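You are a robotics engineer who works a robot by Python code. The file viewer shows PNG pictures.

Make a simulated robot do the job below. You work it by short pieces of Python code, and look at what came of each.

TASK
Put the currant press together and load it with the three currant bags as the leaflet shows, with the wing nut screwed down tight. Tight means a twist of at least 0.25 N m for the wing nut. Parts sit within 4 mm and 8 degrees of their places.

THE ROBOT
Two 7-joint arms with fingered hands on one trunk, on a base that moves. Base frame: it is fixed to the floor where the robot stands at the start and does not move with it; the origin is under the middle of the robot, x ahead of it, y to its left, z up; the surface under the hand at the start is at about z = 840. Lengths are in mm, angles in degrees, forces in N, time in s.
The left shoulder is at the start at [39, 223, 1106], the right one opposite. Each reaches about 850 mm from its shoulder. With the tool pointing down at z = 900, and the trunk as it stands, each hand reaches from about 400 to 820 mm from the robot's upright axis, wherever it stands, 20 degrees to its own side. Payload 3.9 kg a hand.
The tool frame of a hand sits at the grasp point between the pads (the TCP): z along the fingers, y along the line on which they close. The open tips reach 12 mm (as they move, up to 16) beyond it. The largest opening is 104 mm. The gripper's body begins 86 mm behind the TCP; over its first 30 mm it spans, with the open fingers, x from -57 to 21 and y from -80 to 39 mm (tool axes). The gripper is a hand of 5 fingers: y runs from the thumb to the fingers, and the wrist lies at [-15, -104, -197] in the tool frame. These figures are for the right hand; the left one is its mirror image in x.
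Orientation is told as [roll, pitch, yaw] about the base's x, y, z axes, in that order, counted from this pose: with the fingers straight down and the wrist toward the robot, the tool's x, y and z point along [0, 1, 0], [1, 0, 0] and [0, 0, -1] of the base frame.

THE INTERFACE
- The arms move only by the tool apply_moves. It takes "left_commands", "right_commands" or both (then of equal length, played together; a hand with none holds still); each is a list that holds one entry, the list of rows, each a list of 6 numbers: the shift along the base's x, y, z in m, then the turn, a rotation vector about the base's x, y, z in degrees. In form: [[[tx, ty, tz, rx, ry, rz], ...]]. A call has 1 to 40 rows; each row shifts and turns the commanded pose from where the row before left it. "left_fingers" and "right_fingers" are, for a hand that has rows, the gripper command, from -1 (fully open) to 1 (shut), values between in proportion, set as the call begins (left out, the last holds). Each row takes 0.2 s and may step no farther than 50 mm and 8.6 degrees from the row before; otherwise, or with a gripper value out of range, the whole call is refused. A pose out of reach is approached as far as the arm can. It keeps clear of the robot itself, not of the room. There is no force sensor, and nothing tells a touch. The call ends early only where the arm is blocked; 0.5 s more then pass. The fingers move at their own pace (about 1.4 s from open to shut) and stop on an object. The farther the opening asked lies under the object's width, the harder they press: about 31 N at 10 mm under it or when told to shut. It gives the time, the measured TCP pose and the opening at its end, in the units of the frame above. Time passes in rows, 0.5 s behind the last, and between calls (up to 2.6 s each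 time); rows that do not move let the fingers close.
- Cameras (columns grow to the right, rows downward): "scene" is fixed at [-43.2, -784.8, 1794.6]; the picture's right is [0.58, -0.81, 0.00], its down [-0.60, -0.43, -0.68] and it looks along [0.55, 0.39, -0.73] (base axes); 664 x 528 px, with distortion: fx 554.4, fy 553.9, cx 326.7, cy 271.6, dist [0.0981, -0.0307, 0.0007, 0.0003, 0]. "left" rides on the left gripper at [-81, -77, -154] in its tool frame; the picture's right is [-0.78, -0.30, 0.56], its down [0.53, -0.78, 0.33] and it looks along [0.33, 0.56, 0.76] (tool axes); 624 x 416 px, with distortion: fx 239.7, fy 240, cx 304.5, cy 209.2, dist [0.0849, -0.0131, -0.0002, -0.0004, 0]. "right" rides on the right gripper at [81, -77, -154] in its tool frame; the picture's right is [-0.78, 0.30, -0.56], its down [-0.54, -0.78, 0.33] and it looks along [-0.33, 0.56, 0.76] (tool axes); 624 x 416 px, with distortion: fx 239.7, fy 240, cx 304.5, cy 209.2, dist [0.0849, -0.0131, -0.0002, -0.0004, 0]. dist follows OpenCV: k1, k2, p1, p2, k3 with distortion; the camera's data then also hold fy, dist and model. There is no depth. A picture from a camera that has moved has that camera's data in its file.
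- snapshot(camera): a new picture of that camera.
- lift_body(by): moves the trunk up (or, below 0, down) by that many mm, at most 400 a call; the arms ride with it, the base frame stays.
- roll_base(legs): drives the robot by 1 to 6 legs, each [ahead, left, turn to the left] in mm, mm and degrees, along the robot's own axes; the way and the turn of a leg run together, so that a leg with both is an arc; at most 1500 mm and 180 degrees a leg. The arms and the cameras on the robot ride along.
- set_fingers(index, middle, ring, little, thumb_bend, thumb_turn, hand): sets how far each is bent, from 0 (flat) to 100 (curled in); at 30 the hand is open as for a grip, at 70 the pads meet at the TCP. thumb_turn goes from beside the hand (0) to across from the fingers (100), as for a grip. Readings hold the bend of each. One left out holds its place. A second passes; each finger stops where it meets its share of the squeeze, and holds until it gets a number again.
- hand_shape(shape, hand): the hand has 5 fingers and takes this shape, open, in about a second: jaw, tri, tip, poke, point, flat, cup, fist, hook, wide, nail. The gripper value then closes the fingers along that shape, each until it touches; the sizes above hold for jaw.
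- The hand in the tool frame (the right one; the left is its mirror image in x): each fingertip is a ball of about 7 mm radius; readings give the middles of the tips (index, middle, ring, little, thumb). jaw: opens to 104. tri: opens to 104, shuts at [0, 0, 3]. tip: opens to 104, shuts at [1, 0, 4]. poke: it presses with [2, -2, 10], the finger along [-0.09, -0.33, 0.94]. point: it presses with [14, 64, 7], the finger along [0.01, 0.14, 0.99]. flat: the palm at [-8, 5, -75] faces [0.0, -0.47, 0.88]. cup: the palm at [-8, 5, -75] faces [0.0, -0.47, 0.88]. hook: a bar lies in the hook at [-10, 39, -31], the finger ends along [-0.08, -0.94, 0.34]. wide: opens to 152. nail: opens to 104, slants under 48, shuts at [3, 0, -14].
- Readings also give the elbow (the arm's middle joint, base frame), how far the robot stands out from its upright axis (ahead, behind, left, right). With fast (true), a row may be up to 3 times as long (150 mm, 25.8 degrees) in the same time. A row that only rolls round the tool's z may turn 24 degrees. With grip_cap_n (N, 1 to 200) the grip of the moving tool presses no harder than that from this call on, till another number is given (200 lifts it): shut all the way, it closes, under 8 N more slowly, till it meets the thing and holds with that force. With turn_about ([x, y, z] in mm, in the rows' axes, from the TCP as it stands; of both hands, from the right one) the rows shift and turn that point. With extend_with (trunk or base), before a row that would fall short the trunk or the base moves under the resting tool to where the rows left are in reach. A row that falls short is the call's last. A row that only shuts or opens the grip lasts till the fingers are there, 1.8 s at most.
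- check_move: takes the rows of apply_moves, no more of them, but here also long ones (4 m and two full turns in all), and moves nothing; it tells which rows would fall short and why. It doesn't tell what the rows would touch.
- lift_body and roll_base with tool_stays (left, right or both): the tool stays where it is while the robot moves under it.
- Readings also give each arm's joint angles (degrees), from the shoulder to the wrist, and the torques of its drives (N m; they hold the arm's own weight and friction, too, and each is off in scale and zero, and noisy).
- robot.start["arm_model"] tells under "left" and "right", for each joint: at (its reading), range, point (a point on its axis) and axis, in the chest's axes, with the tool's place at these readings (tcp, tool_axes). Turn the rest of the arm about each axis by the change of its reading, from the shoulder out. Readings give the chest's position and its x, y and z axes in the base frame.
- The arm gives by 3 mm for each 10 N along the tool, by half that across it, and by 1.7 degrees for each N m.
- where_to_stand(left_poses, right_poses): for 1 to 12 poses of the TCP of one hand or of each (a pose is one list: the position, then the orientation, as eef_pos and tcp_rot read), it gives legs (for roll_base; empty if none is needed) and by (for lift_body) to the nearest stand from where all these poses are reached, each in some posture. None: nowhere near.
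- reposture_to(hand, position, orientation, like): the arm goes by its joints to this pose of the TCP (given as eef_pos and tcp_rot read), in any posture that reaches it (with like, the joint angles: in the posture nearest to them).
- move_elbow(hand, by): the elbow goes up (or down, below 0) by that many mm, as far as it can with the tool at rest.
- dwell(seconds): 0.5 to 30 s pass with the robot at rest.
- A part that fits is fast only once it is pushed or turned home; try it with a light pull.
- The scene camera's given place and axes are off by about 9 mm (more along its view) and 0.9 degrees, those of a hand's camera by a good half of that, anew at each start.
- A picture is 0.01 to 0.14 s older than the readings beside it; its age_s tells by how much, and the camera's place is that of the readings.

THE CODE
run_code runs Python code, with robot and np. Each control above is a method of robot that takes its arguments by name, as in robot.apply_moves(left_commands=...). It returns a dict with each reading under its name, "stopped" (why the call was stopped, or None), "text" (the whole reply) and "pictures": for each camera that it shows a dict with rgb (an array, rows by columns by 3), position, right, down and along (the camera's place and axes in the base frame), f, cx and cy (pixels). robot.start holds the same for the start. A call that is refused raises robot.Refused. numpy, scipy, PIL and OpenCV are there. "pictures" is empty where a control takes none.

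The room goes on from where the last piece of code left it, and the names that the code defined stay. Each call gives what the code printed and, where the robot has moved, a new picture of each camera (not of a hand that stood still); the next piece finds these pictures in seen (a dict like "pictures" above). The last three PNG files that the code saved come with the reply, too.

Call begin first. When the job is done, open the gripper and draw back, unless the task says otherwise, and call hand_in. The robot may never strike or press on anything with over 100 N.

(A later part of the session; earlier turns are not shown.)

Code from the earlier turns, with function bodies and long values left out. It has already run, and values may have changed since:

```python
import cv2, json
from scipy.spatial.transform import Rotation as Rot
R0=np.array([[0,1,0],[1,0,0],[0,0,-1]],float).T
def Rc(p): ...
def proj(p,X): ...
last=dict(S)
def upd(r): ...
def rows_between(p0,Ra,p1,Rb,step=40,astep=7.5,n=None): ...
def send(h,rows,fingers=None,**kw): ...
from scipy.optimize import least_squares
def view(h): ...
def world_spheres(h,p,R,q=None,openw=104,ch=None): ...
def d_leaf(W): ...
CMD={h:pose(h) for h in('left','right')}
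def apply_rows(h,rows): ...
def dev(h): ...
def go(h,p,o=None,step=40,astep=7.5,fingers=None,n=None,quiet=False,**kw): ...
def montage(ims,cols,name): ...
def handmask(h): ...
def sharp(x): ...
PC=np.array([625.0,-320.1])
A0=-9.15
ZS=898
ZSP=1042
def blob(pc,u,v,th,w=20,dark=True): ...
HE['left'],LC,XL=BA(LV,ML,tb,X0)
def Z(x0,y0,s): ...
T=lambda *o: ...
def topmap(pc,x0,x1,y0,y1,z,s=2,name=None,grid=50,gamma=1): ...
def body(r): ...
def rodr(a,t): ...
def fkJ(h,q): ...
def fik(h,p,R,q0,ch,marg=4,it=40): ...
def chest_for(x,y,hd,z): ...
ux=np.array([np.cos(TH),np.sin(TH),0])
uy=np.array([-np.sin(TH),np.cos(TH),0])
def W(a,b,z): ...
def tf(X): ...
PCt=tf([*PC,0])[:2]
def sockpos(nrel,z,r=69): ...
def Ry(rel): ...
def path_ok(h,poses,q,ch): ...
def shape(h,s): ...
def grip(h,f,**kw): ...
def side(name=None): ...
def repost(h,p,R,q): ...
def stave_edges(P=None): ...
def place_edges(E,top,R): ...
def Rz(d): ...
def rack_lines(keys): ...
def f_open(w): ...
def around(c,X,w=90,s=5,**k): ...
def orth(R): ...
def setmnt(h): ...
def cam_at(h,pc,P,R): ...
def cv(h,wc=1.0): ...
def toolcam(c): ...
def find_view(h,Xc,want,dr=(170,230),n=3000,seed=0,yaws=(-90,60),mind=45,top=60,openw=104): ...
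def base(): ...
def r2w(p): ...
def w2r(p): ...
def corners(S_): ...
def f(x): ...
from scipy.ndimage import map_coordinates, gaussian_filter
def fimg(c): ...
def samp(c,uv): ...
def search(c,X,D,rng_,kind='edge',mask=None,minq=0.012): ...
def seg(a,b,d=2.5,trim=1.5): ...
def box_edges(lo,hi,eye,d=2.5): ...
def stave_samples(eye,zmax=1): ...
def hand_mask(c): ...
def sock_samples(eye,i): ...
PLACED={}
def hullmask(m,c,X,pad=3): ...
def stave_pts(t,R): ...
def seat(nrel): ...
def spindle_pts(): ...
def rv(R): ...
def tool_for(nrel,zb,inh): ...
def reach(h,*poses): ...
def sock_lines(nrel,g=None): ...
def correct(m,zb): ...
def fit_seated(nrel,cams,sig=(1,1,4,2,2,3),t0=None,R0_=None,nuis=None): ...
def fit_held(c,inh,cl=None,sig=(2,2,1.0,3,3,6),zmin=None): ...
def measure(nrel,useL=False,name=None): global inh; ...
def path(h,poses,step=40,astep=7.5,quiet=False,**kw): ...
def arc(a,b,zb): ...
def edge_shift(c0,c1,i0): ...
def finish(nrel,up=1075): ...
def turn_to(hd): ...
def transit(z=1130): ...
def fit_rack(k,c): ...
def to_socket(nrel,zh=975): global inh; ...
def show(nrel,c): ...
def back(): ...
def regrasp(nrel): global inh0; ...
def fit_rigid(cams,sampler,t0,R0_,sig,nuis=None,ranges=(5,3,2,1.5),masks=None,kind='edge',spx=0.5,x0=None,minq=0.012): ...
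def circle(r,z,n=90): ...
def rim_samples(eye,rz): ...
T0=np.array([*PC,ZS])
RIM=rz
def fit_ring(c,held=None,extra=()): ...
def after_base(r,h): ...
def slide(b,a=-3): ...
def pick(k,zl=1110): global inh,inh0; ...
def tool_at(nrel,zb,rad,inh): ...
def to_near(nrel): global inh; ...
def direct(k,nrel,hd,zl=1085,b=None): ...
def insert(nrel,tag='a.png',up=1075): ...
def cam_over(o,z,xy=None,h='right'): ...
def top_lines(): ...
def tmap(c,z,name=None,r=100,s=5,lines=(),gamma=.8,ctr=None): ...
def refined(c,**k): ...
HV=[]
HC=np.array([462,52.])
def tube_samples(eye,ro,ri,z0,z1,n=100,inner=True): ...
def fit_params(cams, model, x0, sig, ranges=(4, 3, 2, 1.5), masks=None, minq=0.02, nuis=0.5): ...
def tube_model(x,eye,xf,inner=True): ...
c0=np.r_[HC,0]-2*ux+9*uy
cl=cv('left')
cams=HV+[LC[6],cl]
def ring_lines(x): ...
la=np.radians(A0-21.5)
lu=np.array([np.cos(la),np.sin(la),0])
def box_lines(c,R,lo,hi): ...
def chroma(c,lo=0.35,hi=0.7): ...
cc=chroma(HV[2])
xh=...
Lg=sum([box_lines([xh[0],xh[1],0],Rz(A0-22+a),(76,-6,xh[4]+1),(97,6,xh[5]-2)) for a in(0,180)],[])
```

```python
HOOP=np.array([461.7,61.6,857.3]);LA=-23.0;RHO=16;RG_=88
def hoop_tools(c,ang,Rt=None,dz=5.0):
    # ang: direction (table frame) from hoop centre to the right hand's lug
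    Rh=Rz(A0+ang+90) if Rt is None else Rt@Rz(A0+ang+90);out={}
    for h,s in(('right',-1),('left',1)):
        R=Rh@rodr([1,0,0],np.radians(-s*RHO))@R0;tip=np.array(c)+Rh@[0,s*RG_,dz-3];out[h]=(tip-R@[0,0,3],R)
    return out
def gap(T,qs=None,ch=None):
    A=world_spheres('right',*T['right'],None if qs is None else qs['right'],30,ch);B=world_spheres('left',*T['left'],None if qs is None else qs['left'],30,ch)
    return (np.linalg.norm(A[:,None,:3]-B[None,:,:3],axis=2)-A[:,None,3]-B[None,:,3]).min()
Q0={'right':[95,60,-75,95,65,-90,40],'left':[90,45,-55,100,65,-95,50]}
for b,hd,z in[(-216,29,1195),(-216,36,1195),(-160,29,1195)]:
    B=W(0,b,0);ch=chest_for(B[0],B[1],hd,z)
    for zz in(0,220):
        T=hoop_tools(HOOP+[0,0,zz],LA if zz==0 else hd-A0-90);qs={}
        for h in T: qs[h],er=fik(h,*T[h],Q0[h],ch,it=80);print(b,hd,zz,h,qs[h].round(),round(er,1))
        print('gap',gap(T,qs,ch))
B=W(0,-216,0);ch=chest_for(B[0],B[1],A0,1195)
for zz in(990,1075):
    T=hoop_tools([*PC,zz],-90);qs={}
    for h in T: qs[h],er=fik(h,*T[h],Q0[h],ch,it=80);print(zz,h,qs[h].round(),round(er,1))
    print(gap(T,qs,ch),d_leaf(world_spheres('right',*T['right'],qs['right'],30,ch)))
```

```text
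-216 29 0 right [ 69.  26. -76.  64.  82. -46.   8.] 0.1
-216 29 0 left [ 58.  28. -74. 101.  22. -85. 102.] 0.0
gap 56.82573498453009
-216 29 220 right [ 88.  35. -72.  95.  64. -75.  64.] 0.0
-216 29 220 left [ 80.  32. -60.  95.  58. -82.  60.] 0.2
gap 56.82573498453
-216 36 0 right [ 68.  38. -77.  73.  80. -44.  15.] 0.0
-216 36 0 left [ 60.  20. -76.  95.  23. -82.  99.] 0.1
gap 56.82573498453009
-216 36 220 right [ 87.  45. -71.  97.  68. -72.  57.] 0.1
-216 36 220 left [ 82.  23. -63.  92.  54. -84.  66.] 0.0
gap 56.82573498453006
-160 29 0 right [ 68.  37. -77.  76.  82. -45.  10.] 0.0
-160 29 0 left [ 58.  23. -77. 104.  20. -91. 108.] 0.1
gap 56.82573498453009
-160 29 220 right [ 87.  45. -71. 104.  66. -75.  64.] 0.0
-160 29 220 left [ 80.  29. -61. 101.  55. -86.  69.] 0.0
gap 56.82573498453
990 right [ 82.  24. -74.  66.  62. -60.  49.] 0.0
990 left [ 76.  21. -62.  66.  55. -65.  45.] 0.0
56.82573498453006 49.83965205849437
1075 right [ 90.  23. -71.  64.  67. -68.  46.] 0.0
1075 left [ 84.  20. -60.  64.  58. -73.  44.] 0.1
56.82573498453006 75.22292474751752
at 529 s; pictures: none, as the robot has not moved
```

```python
path('right',[(W(480,20,1110),Ry(20))])
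slide(-216);turn_to(29)
shape('right','tip');shape('left','tip')
def both(T,step=35,astep=7,n=None,fl=None,fr=None,quiet=False,**kw):
    if n is None: n=max(len(rows_between(*CMD[h],*T[h],step,astep)) for h in T)
    return both_seq([T],n=n,fl=fl,fr=fr,quiet=quiet,**kw)
def both_seq(Ts,n=1,fl=None,fr=None,quiet=False,**kw):
    rows={h:[] for h in('left','right')}
    for h in rows:
        p0,Ra=CMD[h]
        for T in Ts: rows[h]+=rows_between(p0,Ra,*T[h],n=n);p0,Ra=T[h]
    for i in range(0,len(rows['left']),40):
        a={h+'_commands':[[list(map(float,x)) for x in rows[h][i:i+40]]] for h in rows}
        if fl is not None: a['left_fingers']=float(fl)
        if fr is not None: a['right_fingers']=float(fr)
        r=upd(robot.apply_moves(**a,**kw))
        if r.get('stopped'): break
    bad=False
    for h in rows:
        apply_rows(h,rows[h]);dp,dr=dev(h);bad|=np.linalg.norm(dp)>8
        if not quiet or bad: print(h,np.array(last[h+'_eef_pos']),np.array(last[h+'_tcp_rot']),'dev',dp,dr,'op',last[h+'_opening'],'q',np.round(last[h+'_joint angles']).astype(int))
    if r.get('stopped') or bad: raise RuntimeError('fell short')
def up_(T,d): return {h:(T[h][0]+np.array([0,0,d]),T[h][1]) for h in T}
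TP=hoop_tools(HOOP,LA);T1=up_(TP,200)
print(gap(CMD),[gap({h:(CMD[h][0]*(1-t)+T1[h][0]*t,Rot.from_rotvec(t*rv(T1[h][1]@CMD[h][1].T),degrees=True).as_matrix()@CMD[h][1]) for h in T1}) for t in(.25,.5,.75,1)])
if reach('left',T1['left'],TP['left']) and reach('right',T1['right'],TP['right']): both(T1,fl=f_open(32),fr=f_open(32))
print(last['left_fingertips'],last['right_fingertips'])
```

```text
right [ 476.   -55.7 1111.2] [ 0.2  0.1 11.3] dev [-1.07  0.88  1.2 ] [0.18 0.14 0.45] op 28.1 q [ 131   77 -105  135   76  -93   78]
base [-29.5, -212.2, 34.3] table frame [   4.62 -214.19] chest z 1194.2
base [-32.6, -215.0, 29.0] toward table 2.0 chest z 1195.4
163.01720058832925 [np.float64(126.85191680978028), np.float64(96.16959472732844), np.float64(71.83107812063263), np.float64(56.82573498453017)]
left [ 389.2  109.7 1061. ] [-15.8   0.   57.8] dev [ 2.71  0.83 -1.18] [ 0.11  0.17 -0.05] op 32.1 q [  76   26  -61  107   41 -105   95]
right [ 536.4   15.2 1058.9] [16.  0. 58.] dev [-0.51  0.87 -3.28] [-0.   -0.    0.15] op 31.8 q [ 99  30 -94  72 102 -52  16]
[[0.0, 22.7, 4.2], [8.9, -2.9, -47.1], [25.3, -6.7, -54.5], [36.2, -8.0, -61.9], [0.1, -23.9, 2.8]] [[0.6, 23.5, 4.2], [-9.8, -4.4, -47.1], [-24.8, -8.6, -56.9], [-36.3, -7.8, -62.1], [0.0, -23.8, 3.1]]
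at 539 s; pictures: scene, right, left
```

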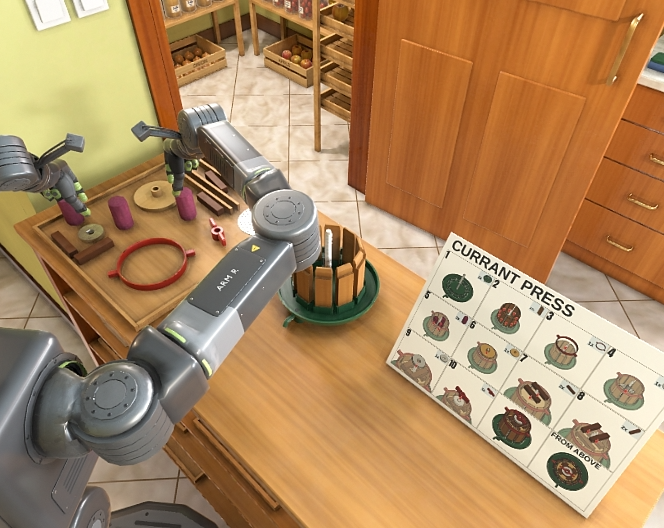

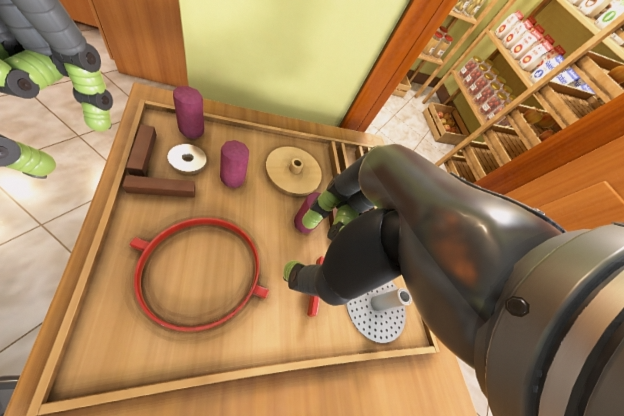

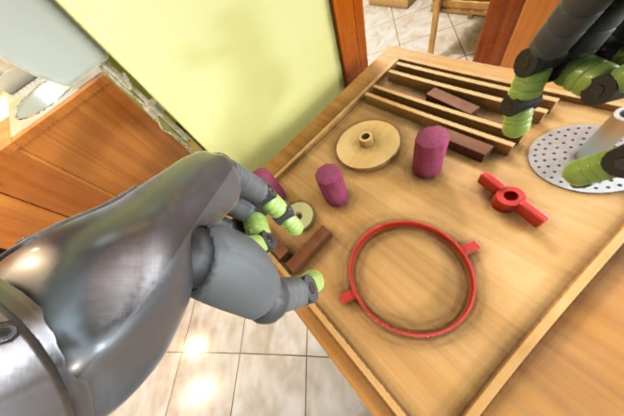

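```python
HG=dict(ro=77.5,ri=72.7,h=14.6,l1=97.6,lw=5.9,lz=(-5,5.3))
def hoop_samples(eye,i=0,lugs=True,inner=True):
    X,D=tube_samples(eye,HG['ro'],HG['ri'],-HG['h']/2,HG['h']/2,120,inner);k=~((np.abs(X[:,1])<12)&(np.hypot(X[:,0],X[:,1])>76));X,D=[X[k]],[D[k]]
    for s in((1,-1) if lugs else ()):
        lo=np.array([76 if s>0 else -HG['l1'],-HG['lw'],HG['lz'][0]]);hi=np.array([HG['l1'] if s>0 else -76,HG['lw'],HG['lz'][1]]);x,d=sil_edges(lo,hi,eye,1.2);k=np.abs(x[:,0])>84;X.append(x[k]);D.append(d[k])
    return np.concatenate(X),np.concatenate(D)
def sil_edges(lo,hi,eye,d=2):
    out=[];B=np.array([lo,hi],float)
    for ax in range(3):
        j,k=[i for i in range(3) if i!=ax]
        for sj in(0,1):
            for sk in(0,1):
                vj=(eye[j]-B[sj,j])*(2*sj-1)>0;vk=(eye[k]-B[sk,k])*(2*sk-1)>0
                if vj!=vk:
                    a=np.zeros(3);a[j]=B[sj,j];a[k]=B[sk,k];b=a.copy();a[ax]=lo[ax];b[ax]=hi[ax];out.append(seg(a,b,d))
    return np.concatenate([o[0] for o in out]),np.concatenate([o[1] for o in out])
def finger_mask(c):
    im=gaussian_filter(c['rgb'].astype(float),(.7,.7,0));r,g,b=im[...,0],im[...,1],im[...,2]
    bad=((g>r+4)&(r>b+25))|((im.max(2)-im.min(2)<0.22*im.max(2))&(im.max(2)<150));m=np.where(cv2.dilate(bad.astype(np.uint8),np.ones((5,5),np.uint8))>0,0,255).astype(np.uint8)
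    poly=[(335,180),(380,135),(450,160),(570,215),(624,210),(624,416),(480,416),(465,365),(400,290),(335,298),(322,270),(330,228)] if c['h']=='right' else [(275,190),(215,140),(150,170),(50,220),(0,240),(0,416),(150,416),(195,315),(270,320),(280,260)]
    cv2.fillPoly(m,[np.array(poly)],0);return m
def hoop_lines(t,R): return [t+x@R.T for x in ring_lines([0,0,HG['ro'],HG['ri'],-HG['h']/2,HG['h']/2])+sum([box_lines([0,0,0],Rz(a),(76,-HG['lw'],HG['lz'][0]),(HG['l1'],HG['lw'],HG['lz'][1])) for a in(0,180)],[])]
def fit_hoop(cams,t,R,sig,nuis=None,inner=True):
    r=fit_rigid([chroma(c,.25,.55) for c in cams],lambda e_,i:hoop_samples(e_,inner=inner),t,R,sig,nuis=nuis,masks=[finger_mask(c) for c in cams],minq=.04);print('hoop',r['t'],'rot',r['x'][3:6],r['n'],round(r['inl'],2),'sd',r['sd']);return r
both(up_(TP,28));cs={h:cv(h) for h in TP};Hf={h:fit_hoop([cs[h]],HOOP,Rz(A0+LA),(2,2,1.5,.1,.1,2)) for h in TP}
montage([around(cs[h],HOOP+(88*0.5*(1 if h=='right' else -1))*Rz(A0+LA)[:,0],w=130,s=3,lines=hoop_lines(Hf[h]['t'],Hf[h]['R']),gamma=.8) for h in TP],2,'a.png')
```

```text
left [391.6 108.  888.3] [-15.8  -0.1  57.8] dev [ 5.11 -0.87 -1.88] [ 0.19  0.12 -0.05] op 32.1 q [ 60  28 -72 103  25 -88 101]
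right [537.5  15.1 888.9] [15.9  0.  58. ] dev [ 0.59  0.77 -1.28] [-0.05 -0.08  0.15] op 31.8 q [ 84  28 -99  68  98 -36  12]
hoop [462.35  61.49 857.07] rot [-0.    0.   -0.37] 255 0.81 sd [0.06 0.06 0.12 0.08 0.08 0.07]
hoop [461.37  62.31 858.83] rot [-0.01  0.01 -0.1 ] 253 0.85 sd [0.07 0.05 0.11 0.08 0.08 0.06]
at 541 s; pictures: scene, right, left, a.png
```

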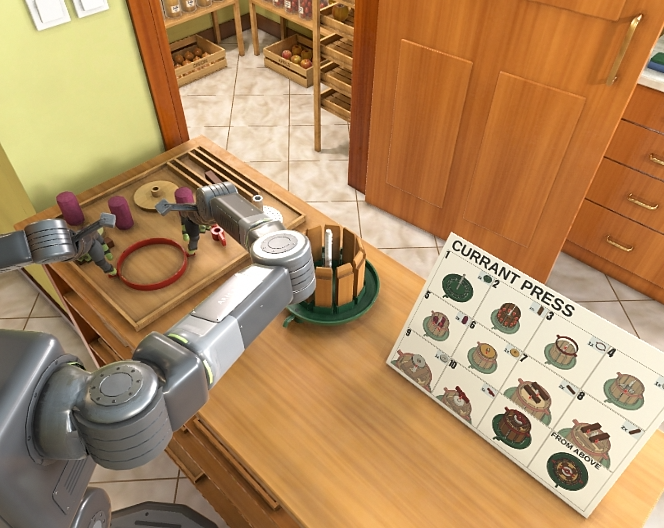

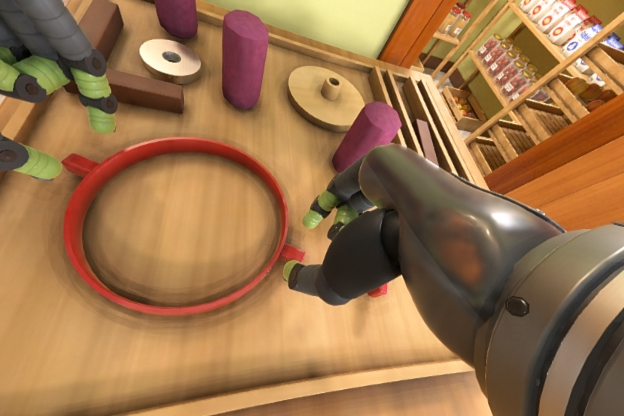

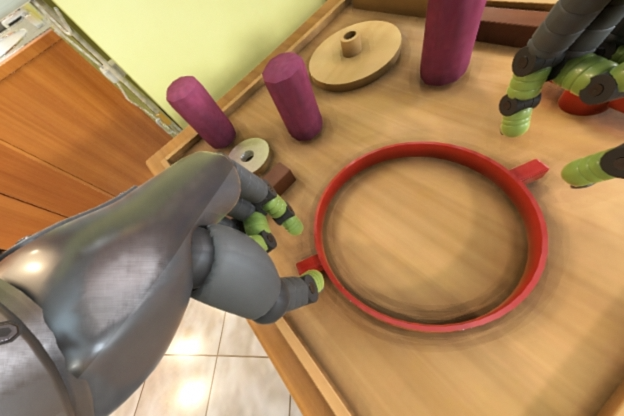

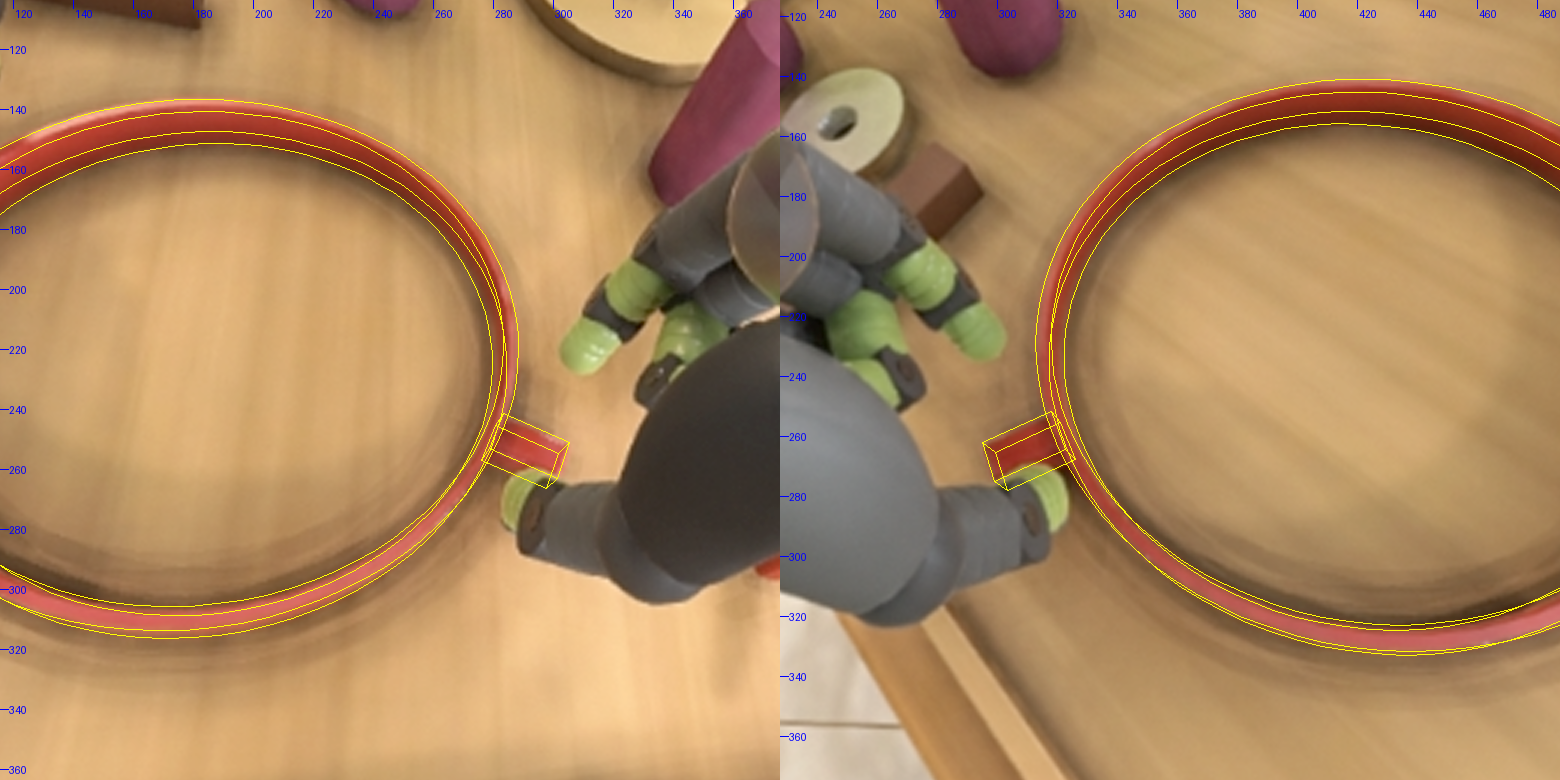

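```python
def sync(h,c=None):
    c=c or cv(h,wc=0);CMD[h]=(c['tcp'][0].copy(),c['tcp'][1].copy())
cs0={h:cv(h,wc=0) for h in TP}
for h in TP: sync(h,cs0[h])
Hf={h:fit_hoop([cs0[h]],HOOP,Rz(A0+LA),(2,2,1.5,.1,.1,2)) for h in TP}
TP={h:hoop_tools(np.r_[Hf[h]['t'][:2],857.3+0.5*(Hf[h]['t'][2]-857.3)],LA-0.25)[h] for h in TP}
both(up_(TP,20));both(TP,step=5)
for h in TP: print(h,last[h+'_joint torques'])
both(TP,n=1,fl=f_open(3),fr=f_open(3));both(TP,n=2)
cs={h:cv(h) for h in TP};print(last['left_fingertips'],last['right_fingertips'])
montage([around(cs[h],TP[h][0],w=50,s=7,gamma=.8) for h in TP],2,'a.png')
```

```text
hoop [462.26  61.5  856.48] rot [-0.02  0.01 -0.35] 255 0.81 sd [0.06 0.06 0.12 0.08 0.08 0.07]
hoop [461.31  62.28 858.86] rot [ 0.    0.01 -0.09] 253 0.85 sd [0.07 0.05 0.11 0.08 0.08 0.07]
left [384.4 109.4 883.5] [-15.8  -0.1  57.8] dev [-1.91 -0.48  0.54] [0.19 0.12 0.2 ] op 32.1 q [ 59  29 -72 104  24 -88 102]
right [537.8  15.5 881.9] [15.9  0.1 57.9] dev [0.54 1.59 0.13] [-0.14 -0.03  0.3 ] op 31.8 q [ 83  28 -99  67  98 -36  11]
left [381.6 108.8 864. ] [-16.    0.1  57.6] dev [-4.71 -1.08  1.04] [-0.08  0.05  0.  ] op 32.1 q [ 57  29 -73 103  22 -86 102]
right [537.7  13.8 861.4] [15.9  0.2 57.9] dev [ 0.44 -0.11 -0.37] [-0.22  0.02  0.3 ] op 31.8 q [ 81  28 -98  66  97 -35   9]
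right [13.51, 0.04, 9.35, 0.06, 0.03, 1.16, 0.02]
left [10.01, 0.53, 7.79, 2.47, -0.99, 0.28, -0.04]
left [381.4 108.7 864.1] [-16.    0.   57.7] dev [-4.91 -1.18  1.14] [-0.  -0.   0.1] op 8.8 q [ 57  29 -73 103  22 -86 102]
right [537.9  13.8 861.8] [15.8  0.1 57.9] dev [ 0.64 -0.11  0.03] [-0.19 -0.12  0.3 ] op 6.4 q [ 81  28 -99  66  97 -35  10]
left [381.4 108.7 864.2] [-16.    0.   57.7] dev [-4.91 -1.18  1.24] [-0.  -0.   0.1] op 8.6 q [ 57  29 -73 103  22 -86 102]
right [537.7  13.9 861.9] [15.9  0.1 57.9] dev [ 0.44 -0.01  0.13] [-0.14 -0.03  0.3 ] op 7.4 q [ 81  28 -99  66  97 -35  10]
[[-0.2, 10.9, 3.2], [7.7, -1.9, -59.2], [24.7, -4.7, -63.5], [37.2, -5.8, -69.5], [-1.6, -10.0, 1.9]] [[1.0, 8.0, 4.6], [-8.9, -2.2, -59.5], [-24.9, -4.8, -64.6], [-37.7, -5.8, -70.0], [-0.4, -13.1, 2.9]]
at 547 s; pictures: scene, right, left, a.png
```

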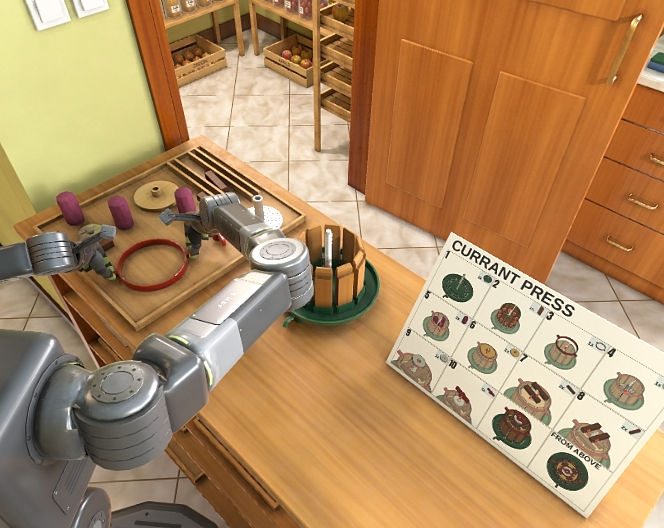

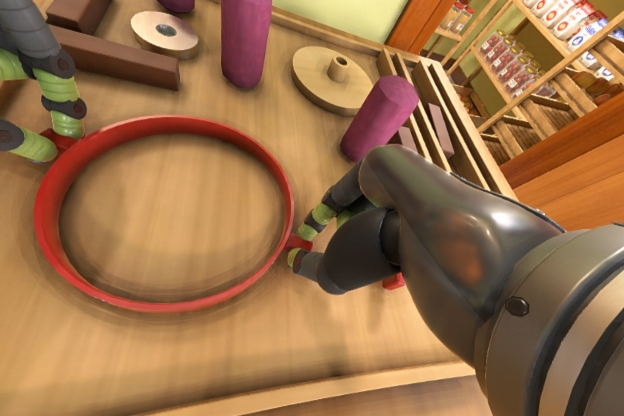

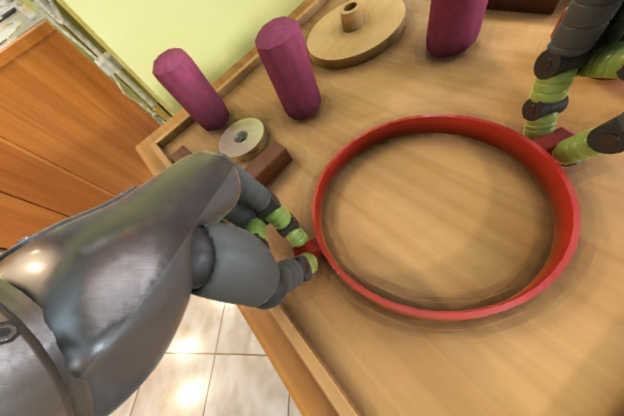

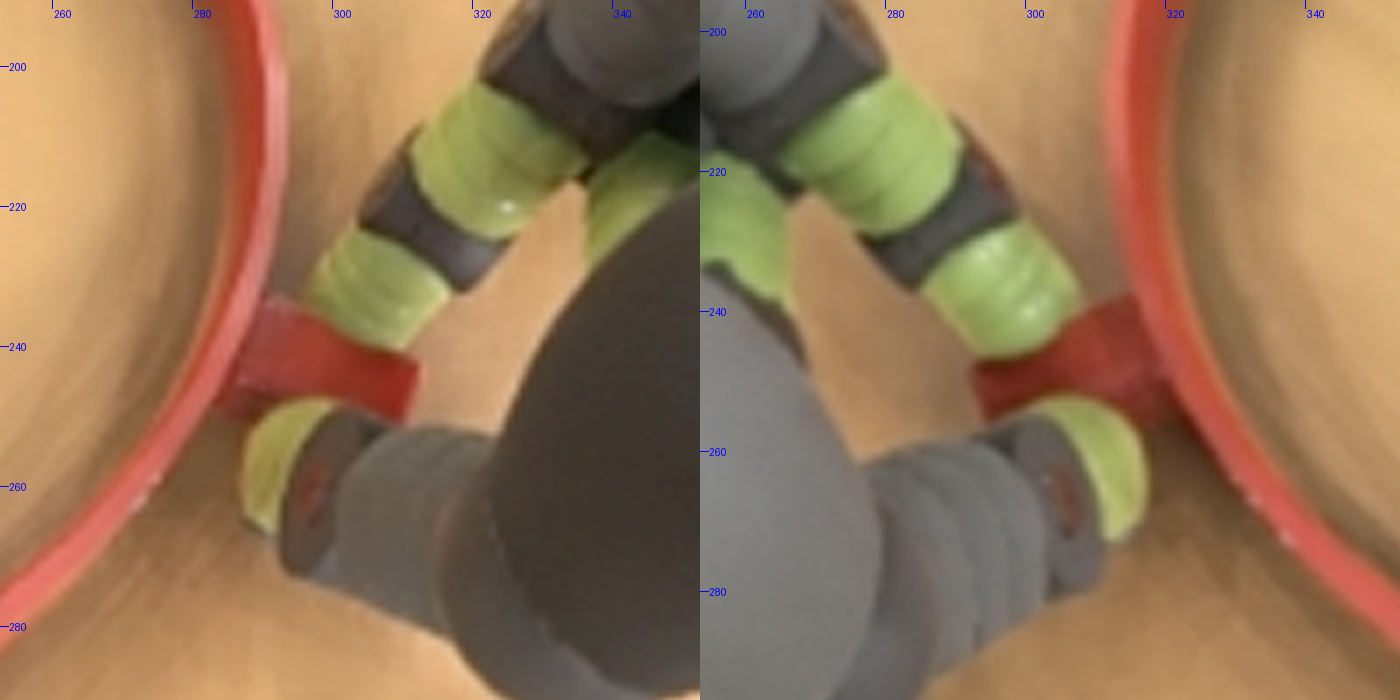

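```python
def tips_in_hoop(t,R):
    out={}
    for h in('left','right'):
        c=cv(h,wc=0);r=fit_hoop([c],t,R,(2,2,1.5,2,2,2));P,Rt=c['tcp'];ft=np.array(last[h+'_fingertips'])[[0,4]];out[h]=(r['R'].T@(P+Rt@[0,0,3]-r['t']),r);print(h,'tcp tip in hoop',out[h][0])
    return out
o_=tips_in_hoop(HOOP,Rz(A0+LA))
send('left',[[0]*6],f_open(24));d=Rz(A0+LA)@(np.array([-87.5,0,1])-o_['left'][0]);print(d)
go('left',CMD['left'][0]+d,n=2);send('left',[[0]*6]*3);o_=tips_in_hoop(HOOP,Rz(A0+LA));print(dev('left'))
```

```text
hoop [459.39  61.02 858.8 ] rot [-0.48  0.01  1.6 ] 207 0.86 sd [0.07 0.06 0.11 0.12 0.11 0.11]
left tcp tip in hoop [-90.21   1.93   2.7 ]
hoop [460.53  59.3  856.71] rot [-0.1  -0.06  4.34] 211 0.8 sd [0.08 0.06 0.13 0.13 0.12 0.1 ]
right tcp tip in hoop [88.52 -4.94  3.05]
[ 1.27 -3.08 -1.7 ]
left [382.6 105.2 864.6] [-16.1   0.   57.7] dev [-4.98 -1.59  3.33] [-0.05 -0.08  0.1 ] op 25.0 q [ 58  29 -74 103  22 -86 103]
hoop [460.04  59.5  859.81] rot [-0.6   0.09  0.97] 221 0.87 sd [0.07 0.06 0.12 0.12 0.11 0.12]
left tcp tip in hoop [-88.86  -0.63   1.47]
hoop [461.18  64.13 856.4 ] rot [-4.88 -0.09  0.44] 166 0.75 sd [0.11 0.08 0.16 0.13 0.15 0.12]
right tcp tip in hoop [91.88 -3.95 -0.88]
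(array([-4.88, -1.89,  3.23]), array([-0. , -0. ,  0.1]))
at 550 s; pictures: scene, left
```

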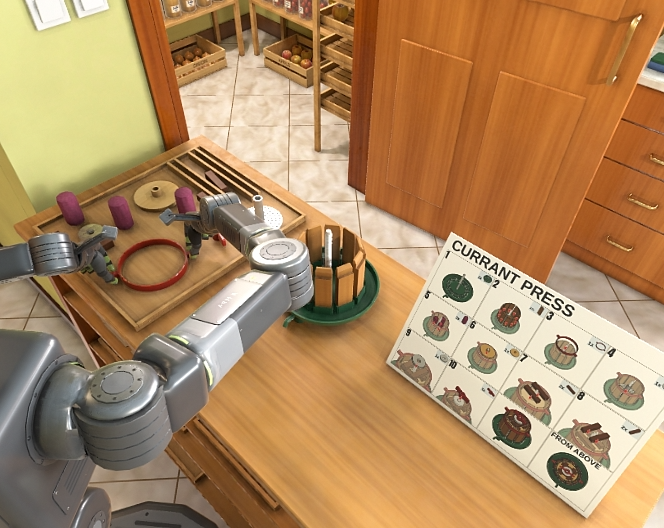

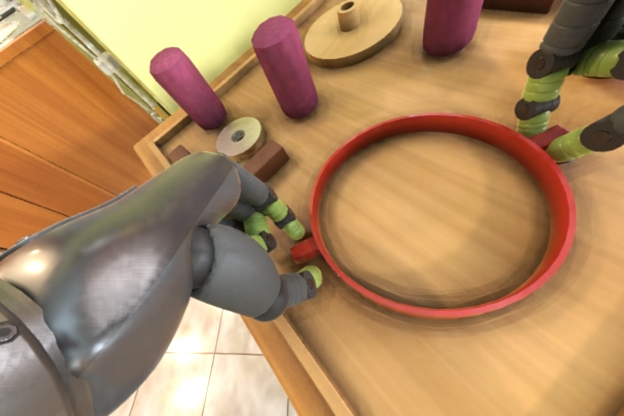

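```python
go('left',CMD['left'][0]+[0,0,2.2],n=1);send('left',[[0]*6],f_open(3));send('left',[[0]*6]*2)
print(dev('left'),dev('right'))
T0_=dict(CMD);both(up_(T0_,20),step=5)
def fit_hoop(cams,t,R,sig,nuis=None,inner=True,ranges=(9,7,5,3,2,1.5)):
    r=fit_rigid([chroma(c,.25,.55) for c in cams],lambda e_,i:hoop_samples(e_,inner=inner),t,R,sig,nuis=nuis,masks=[finger_mask(c) for c in cams],minq=.04,ranges=ranges);print('hoop',r['t'],'tilt',r['R'][:2,2]*57.3,'lug dir',round(np.degrees(np.arctan2(r['R'][1,0],r['R'][0,0]))-A0,1),r['n'],round(r['inl'],2));return r
o_=tips_in_hoop(np.array([460,59.5,878]),Rz(A0+LA+1))
cs={h:cv(h,wc=0) for h in TP}
montage([around(cs[h],o_[h][1]['t']+(88*0.3*(1 if h=='right' else -1))*Rz(A0+LA)[:,0],w=150,s=2.6,lines=hoop_lines(o_[h][1]['t'],o_[h][1]['R']),gamma=.8) for h in TP],2,'a.png')
```

```text
left [381.6 105.  865. ] [-16.    0.   57.7] dev [-5.98 -1.79  1.53] [-0.  -0.   0.1] op 25.0 q [ 58  29 -74 103  23 -86 103]
(array([-5.98, -1.59,  1.23]), array([-0. ,  0. ,  0.2])) (array([1.14, 0.09, 0.53]), array([-0.05, -0.08,  0.3 ]))
left [383.1 105.1 884.3] [-16.    0.   57.7] dev [-4.48 -1.69  0.83] [-0.  -0.   0.1] op 8.0 q [ 60  29 -73 105  25 -88 102]
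right [538.1  13.1 881.9] [15.9  0.  57.9] dev [ 0.84 -0.81  0.13] [-0.05 -0.08  0.3 ] op 7.3 q [  84   28 -100   68   98  -36   11]
hoop [459.9   58.97 878.18] tilt [1.56 2.33] lug dir -20.5 178 0.81
left tcp tip in hoop [-89.42   3.37   3.49]
hoop [459.94  57.04 876.9 ] tilt [1.38 2.17] lug dir -17.0 190 0.8
right tcp tip in hoop [87.62 -5.25  2.3 ]
at 554 s; pictures: scene, right, left, a.png
```

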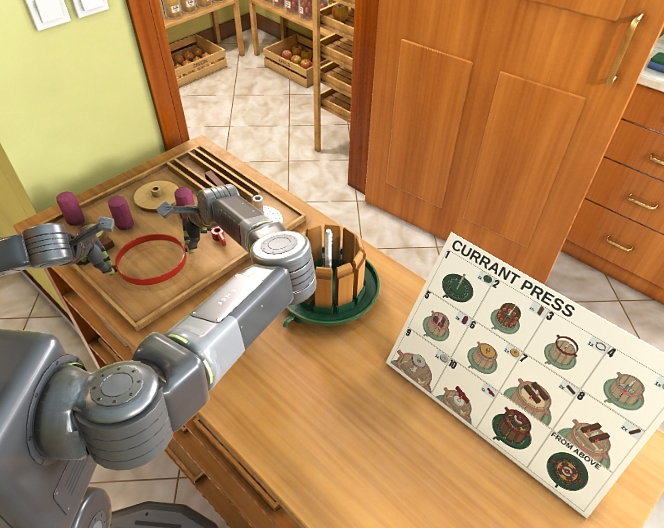

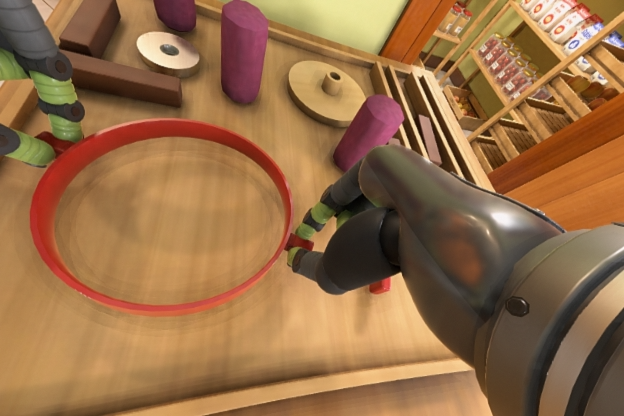

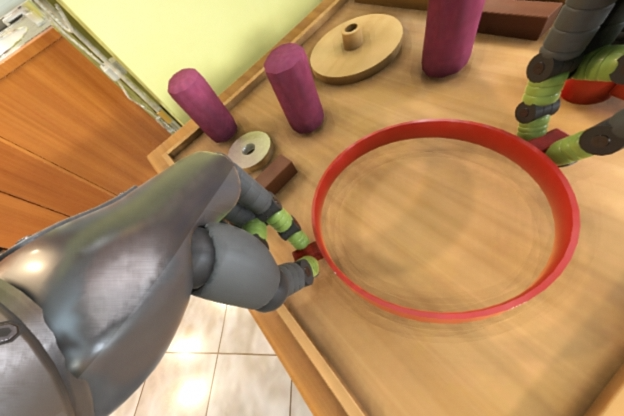

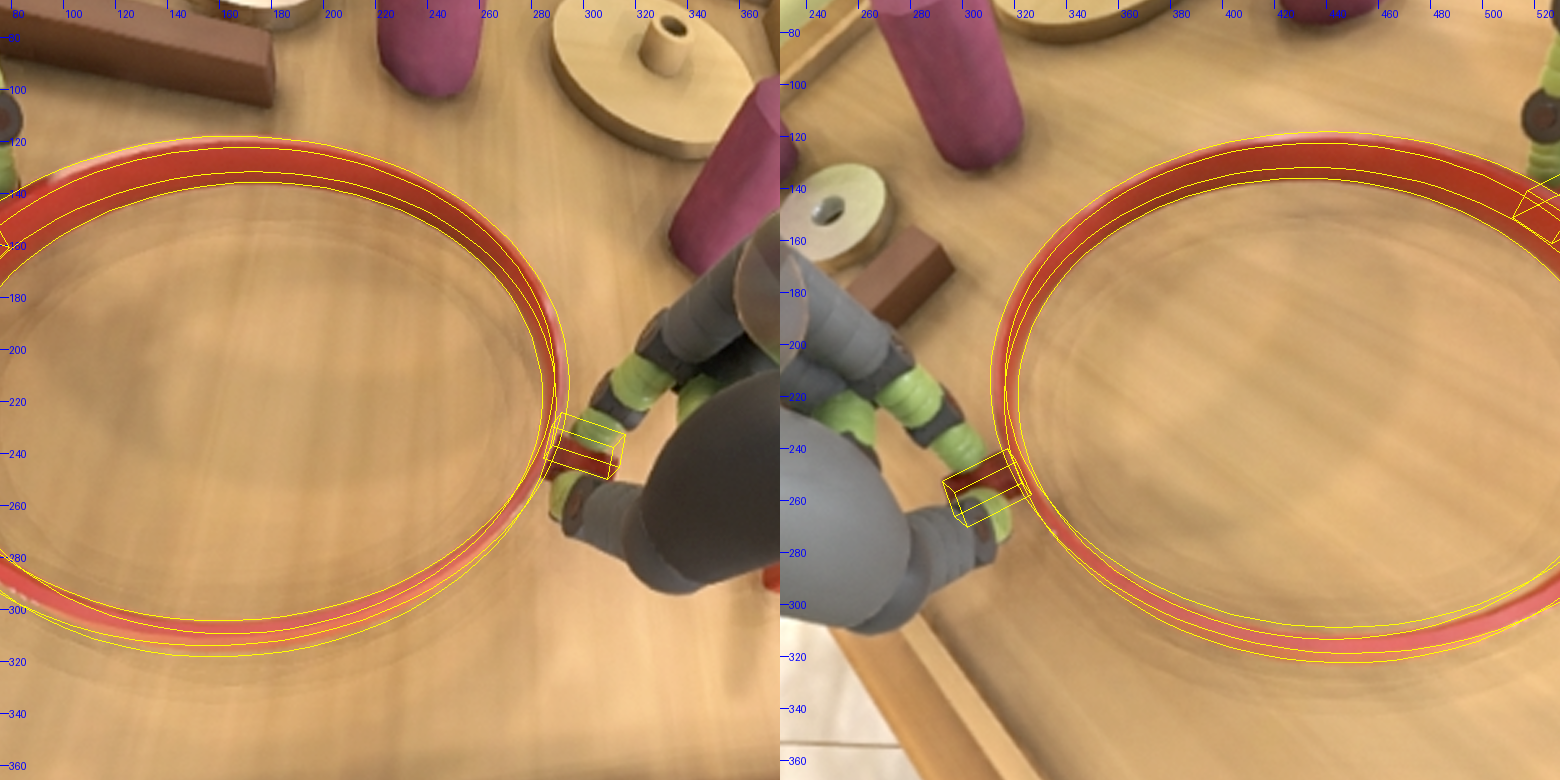

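```python
for h in TP: sync(h,cs[h])
def rigid(c,dR,dp,n):
    out=[];T=dict(CMD);w=rv(dR)
    for t in np.linspace(0,1,n+1)[1:]:
        Q=Rot.from_rotvec(w*t,degrees=True).as_matrix();out.append({h:(c+np.array(dp)*t+Q@(T[h][0]-c),Q@T[h][1]) for h in T})
    return out
def span(): return np.linalg.norm(np.array(last['left_eef_pos'])-last['right_eef_pos'])
def mid(): return (CMD['left'][0]+CMD['right'][0])/2
def lugdir(): d=CMD['right'][0]-CMD['left'][0];return np.degrees(np.arctan2(d[1],d[0]))-A0
print(span(),lugdir())
both_seq(rigid(mid(),np.eye(3),[0,0,95],6));print(span())
hd=last['robot x, y, heading'][2];both_seq(rigid(mid(),Rz(hd-A0-90-lugdir()),[0,0,100],12));print(span(),lugdir())
o_=tips_in_hoop(mid()-[0,0,5],Rz(A0+lugdir()))
```

```text
180.2630300422136 -22.119397031520904
left [383.1 106.3 979.9] [-15.8   0.   57.5] dev [-0.14 -0.41  0.2 ] [ 0.12  0.17 -0.25] op 7.5 q [ 69  28 -67 109  34 -98  99]
right [537.8  13.3 976.4] [15.9  0.  57.9] dev [ 0.79 -0.03 -0.49] [ 0.02 -0.05  0.02] op 7.3 q [ 93  30 -99  72 101 -44  14]
180.53625674639423
left [ 416.4  138.  1079.4] [-16.4   0.2  27.8] dev [-0.12 -0.69 -0.3 ] [-0.43 -0.01 -0.22] op 6.8 q [ 78  33 -58  96  58 -82  59]
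right [ 503.   -19.9 1077.8] [16.3  0.  27.9] dev [-0.74 -1.25  0.91] [ 0.34  0.13 -0.25] op 7.3 q [ 111   37 -105   97   76  -56   75]
180.0958911247006 -51.85
hoop [ 459.5    58.6  1072.76] tilt [3.82 1.87] lug dir -50.8 157 0.75
left tcp tip in hoop [-89.46   2.53   3.43]
hoop [ 460.32   57.28 1072.14] tilt [4.2  2.38] lug dir -47.4 175 0.75
right tcp tip in hoop [87.36 -6.28  2.45]
at 559 s; pictures: scene, right, left
```

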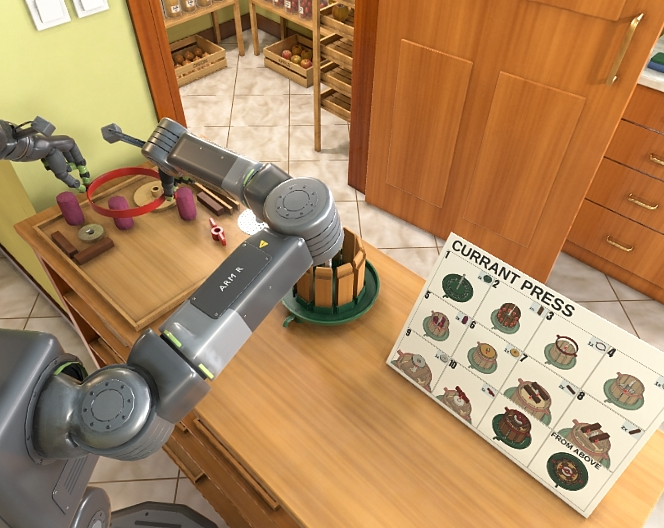

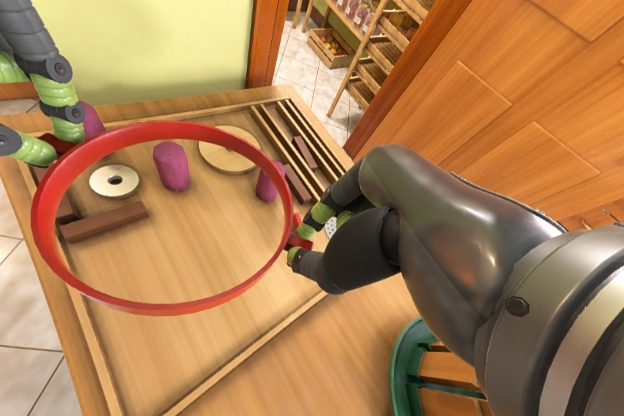

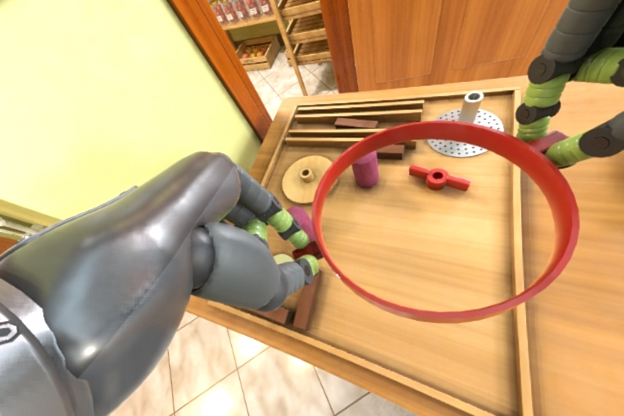

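```python
def hoop_now(verbose=True):
    cs={h:cv(h,wc=0) for h in('left','right')};ld=np.degrees(np.arctan2(*(cs['right']['tcp'][0]-cs['left']['tcp'][0])[1::-1]))
    m_=(cs['left']['tcp'][0]+cs['right']['tcp'][0])/2
    rs={h:fit_rigid([chroma(cs[h],.25,.55)],lambda e_,i:hoop_samples(e_,lugs=False),m_-[0,0,5.5],Rz(ld)@HT[0],(2,2,1.5,3,3,.01),masks=[finger_mask(cs[h])],minq=.04,ranges=(9,7,5,3,2,1.5)) for h in cs}
    for h,r in rs.items(): print(' ',h,'hoop',tf(r['t'])-np.r_[PCt,0],'tilt',tf(r['R'][:,2])[:2]*57.3,r['n'],round(r['inl'],2))
    t=(rs['left']['t']+rs['right']['t'])/2;R=orth(rs['left']['R']+rs['right']['R']);HT[0]=Rz(-ld)@R
    print('  lugs',round(ld-A0,1),'span',round(span(),1));return t,R,cs,rs
HT=[Rz(-A0-lugdir())@Rot.from_rotvec([-2.1,4,0],degrees=True).as_matrix()@Rz(A0+lugdir())]
turn_to(A0)
t,R,cs,rs=hoop_now()
for h in cs: sync(h,cs[h])
dR=Rz(A0-90)@R.T;print(rv(dR))
Ts=rigid(t,dR,np.r_[PC,1070]-t,8)
if reach('left',Ts[-1]['left']) and reach('right',Ts[-1]['right']):
    both_seq(Ts);t,R,cs,rs=hoop_now()
```

```text
base [-34.0, -216.8, -8.6] toward table 0.9 chest z 1195.3
  left hoop [-102.54    2.92 1073.73] tilt [4.42 0.06] 160 0.75
  right hoop [-102.2     0.75 1071.97] tilt [4.32 0.17] 165 0.73
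  lugs -89.8 span 181.4
[-0.59 -4.34 -0.2 ]
left [ 638.9 -231.2 1075.1] [-16.2  -4.  -10.4] dev [-0.91 -0.9  -1.92] [ 0.06  0.26 -0.19] op 7.1 q [ 81  23 -59  71  55 -70  45]
right [ 611.7 -410.2 1073.2] [ 16.6  -4.8 -10.2] dev [ 0.52 -1.19 -2.  ] [ 0.07 -0.31  0.13] op 7.3 q [ 104   27 -102   73   78  -49   60]
  left hoop [  -0.94    0.39 1068.9 ] tilt [0.11 0.03] 170 0.75
  right hoop [   0.4    -2.05 1067.69] tilt [0.11 0.07] 173 0.72
  lugs -89.3 span 181.1
at 563 s; pictures: scene, right, left
```

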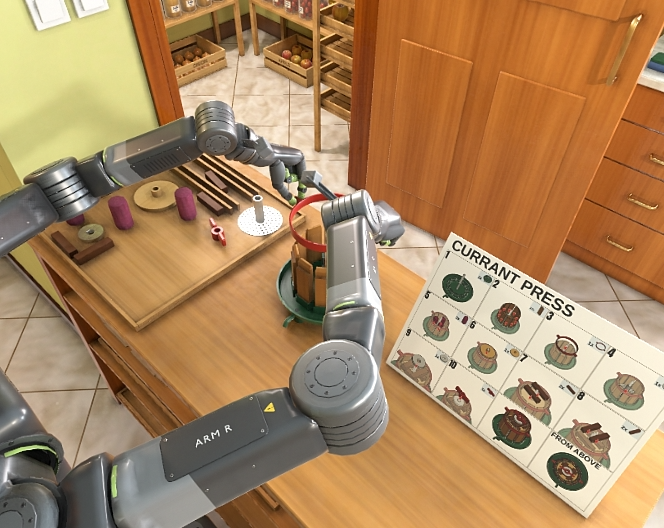

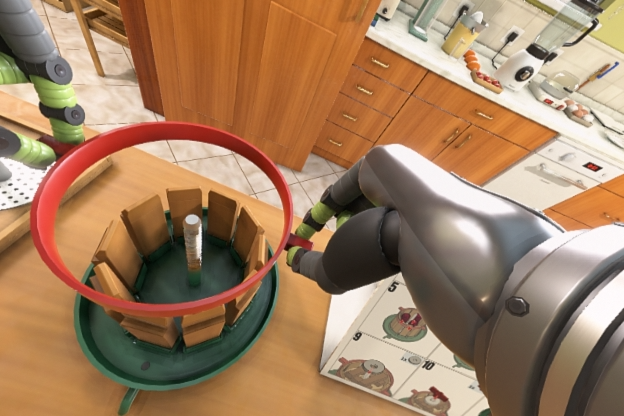

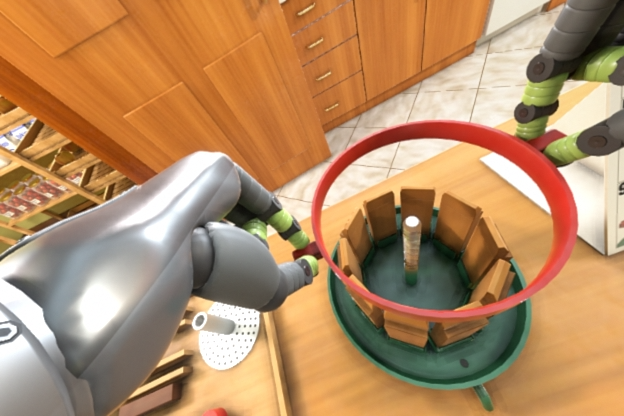

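```python
both_seq(rigid(t,Rz(A0-90)@R.T,np.r_[PC,1014]-t,6));t,R,cs,rs=hoop_now()
def cyl_samples(eye,r,z0,z1,d=3):
    a=np.arctan2(eye[1],eye[0]);b=np.arccos(min(1,r/np.hypot(eye[0],eye[1])));out=[seg((r*np.cos(a+s*b),r*np.sin(a+s*b),z0),(r*np.cos(a+s*b),r*np.sin(a+s*b),z1),d) for s in(1,-1)]
    return np.concatenate([o[0] for o in out]),np.concatenate([o[1] for o in out])
def fit_press(c,mask=None,tops=True):
    m=finger_mask(c) if mask is None else mask;v=chroma(c)['v'];m=m.copy();m[cv2.dilate((v>0.47).astype(np.uint8),np.ones((5,5),np.uint8))>0]=0
    m2=m.copy()
    for n_ in PLACED: hullmask(m2,c,stave_pts(*seat(n_)))
    def sm(eye,i):
        if i==0: return rim_samples(eye,RIM)
        if i==1: return circle(4.9,ZSP-ZS,30)
        out=[]
        for k in range(10):
            Q=Rz(36*k);e_=Q.T@eye
            if e_[0]<40: X,D=seg((62,-14,1002.8-ZS),(62,14,1002.8-ZS),3);out.append((X@Q.T,D@Q.T))
        return np.concatenate([o[0] for o in out]),np.concatenate([o[1] for o in out])
    n=3 if tops else 2
    g=fit_rigid([c]*n,sm,T0,Rz(A0),[1.5,1.5,1,.15,.15,.2],ranges=(3,2,1.5),masks=[m2,m,m][:n]);return g
def refined(c,**k):
    g=fit_press(c,**k);dR=Rz(A0)@g['R'].T;q=dict(c);q['position']=T0+dR@(c['position']-g['t']);q['right'],q['down'],q['along']=(dR@Rc(c)).T;q['g']=g;q['fix']=lambda X:T0+dR@(np.array(X)-g['t']);q['dR']=dR
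    print('  press',g['x'][:6],[len(x[0]) for x in g['M']],round(g['inl'],2));return q
for h in cs:
    q=refined(cs[h]);print(h,'hoop rel press',tf(q['fix'](rs[h]['t']))-np.r_[PCt,0])
    tmap(q,1005,h[0]+'.png',lines=top_lines(),s=4)
```

```text
left [ 642.8 -229.6 1023.4] [-16.2  -4.1 -10.9] dev [1.56 0.1  0.6 ] [ 0.02  0.28 -0.03] op 0.2 q [ 76  24 -61  71  53 -65  45]
right [ 611.1 -407.4 1019.9] [ 16.6  -4.7 -11.1] dev [ 0.56  0.68 -0.93] [ 0.06 -0.09 -0.1 ] op 7.3 q [ 101   27 -106   74   73  -44   66]
  left hoop [   2.69    5.92 1014.54] tilt [7.14 0.75] 84 0.73
  right hoop [  -1.35    0.83 1011.36] tilt [4.65 2.93] 98 0.63
  lugs -90.8 span 180.6
  press [ 0.19  2.33  2.47  0.25 -0.25 -0.  ] [48, 5, 43] 0.76
left hoop rel press [   3.29    4.17 1012.03]
  press [ 0.02 -0.18 -0.18  0.1  -0.04 -0.  ] [31, 30, 10] 0.89
right hoop rel press [  -1.34    1.21 1011.54]
at 565 s; pictures: scene, right, left, l.png, r.png
```

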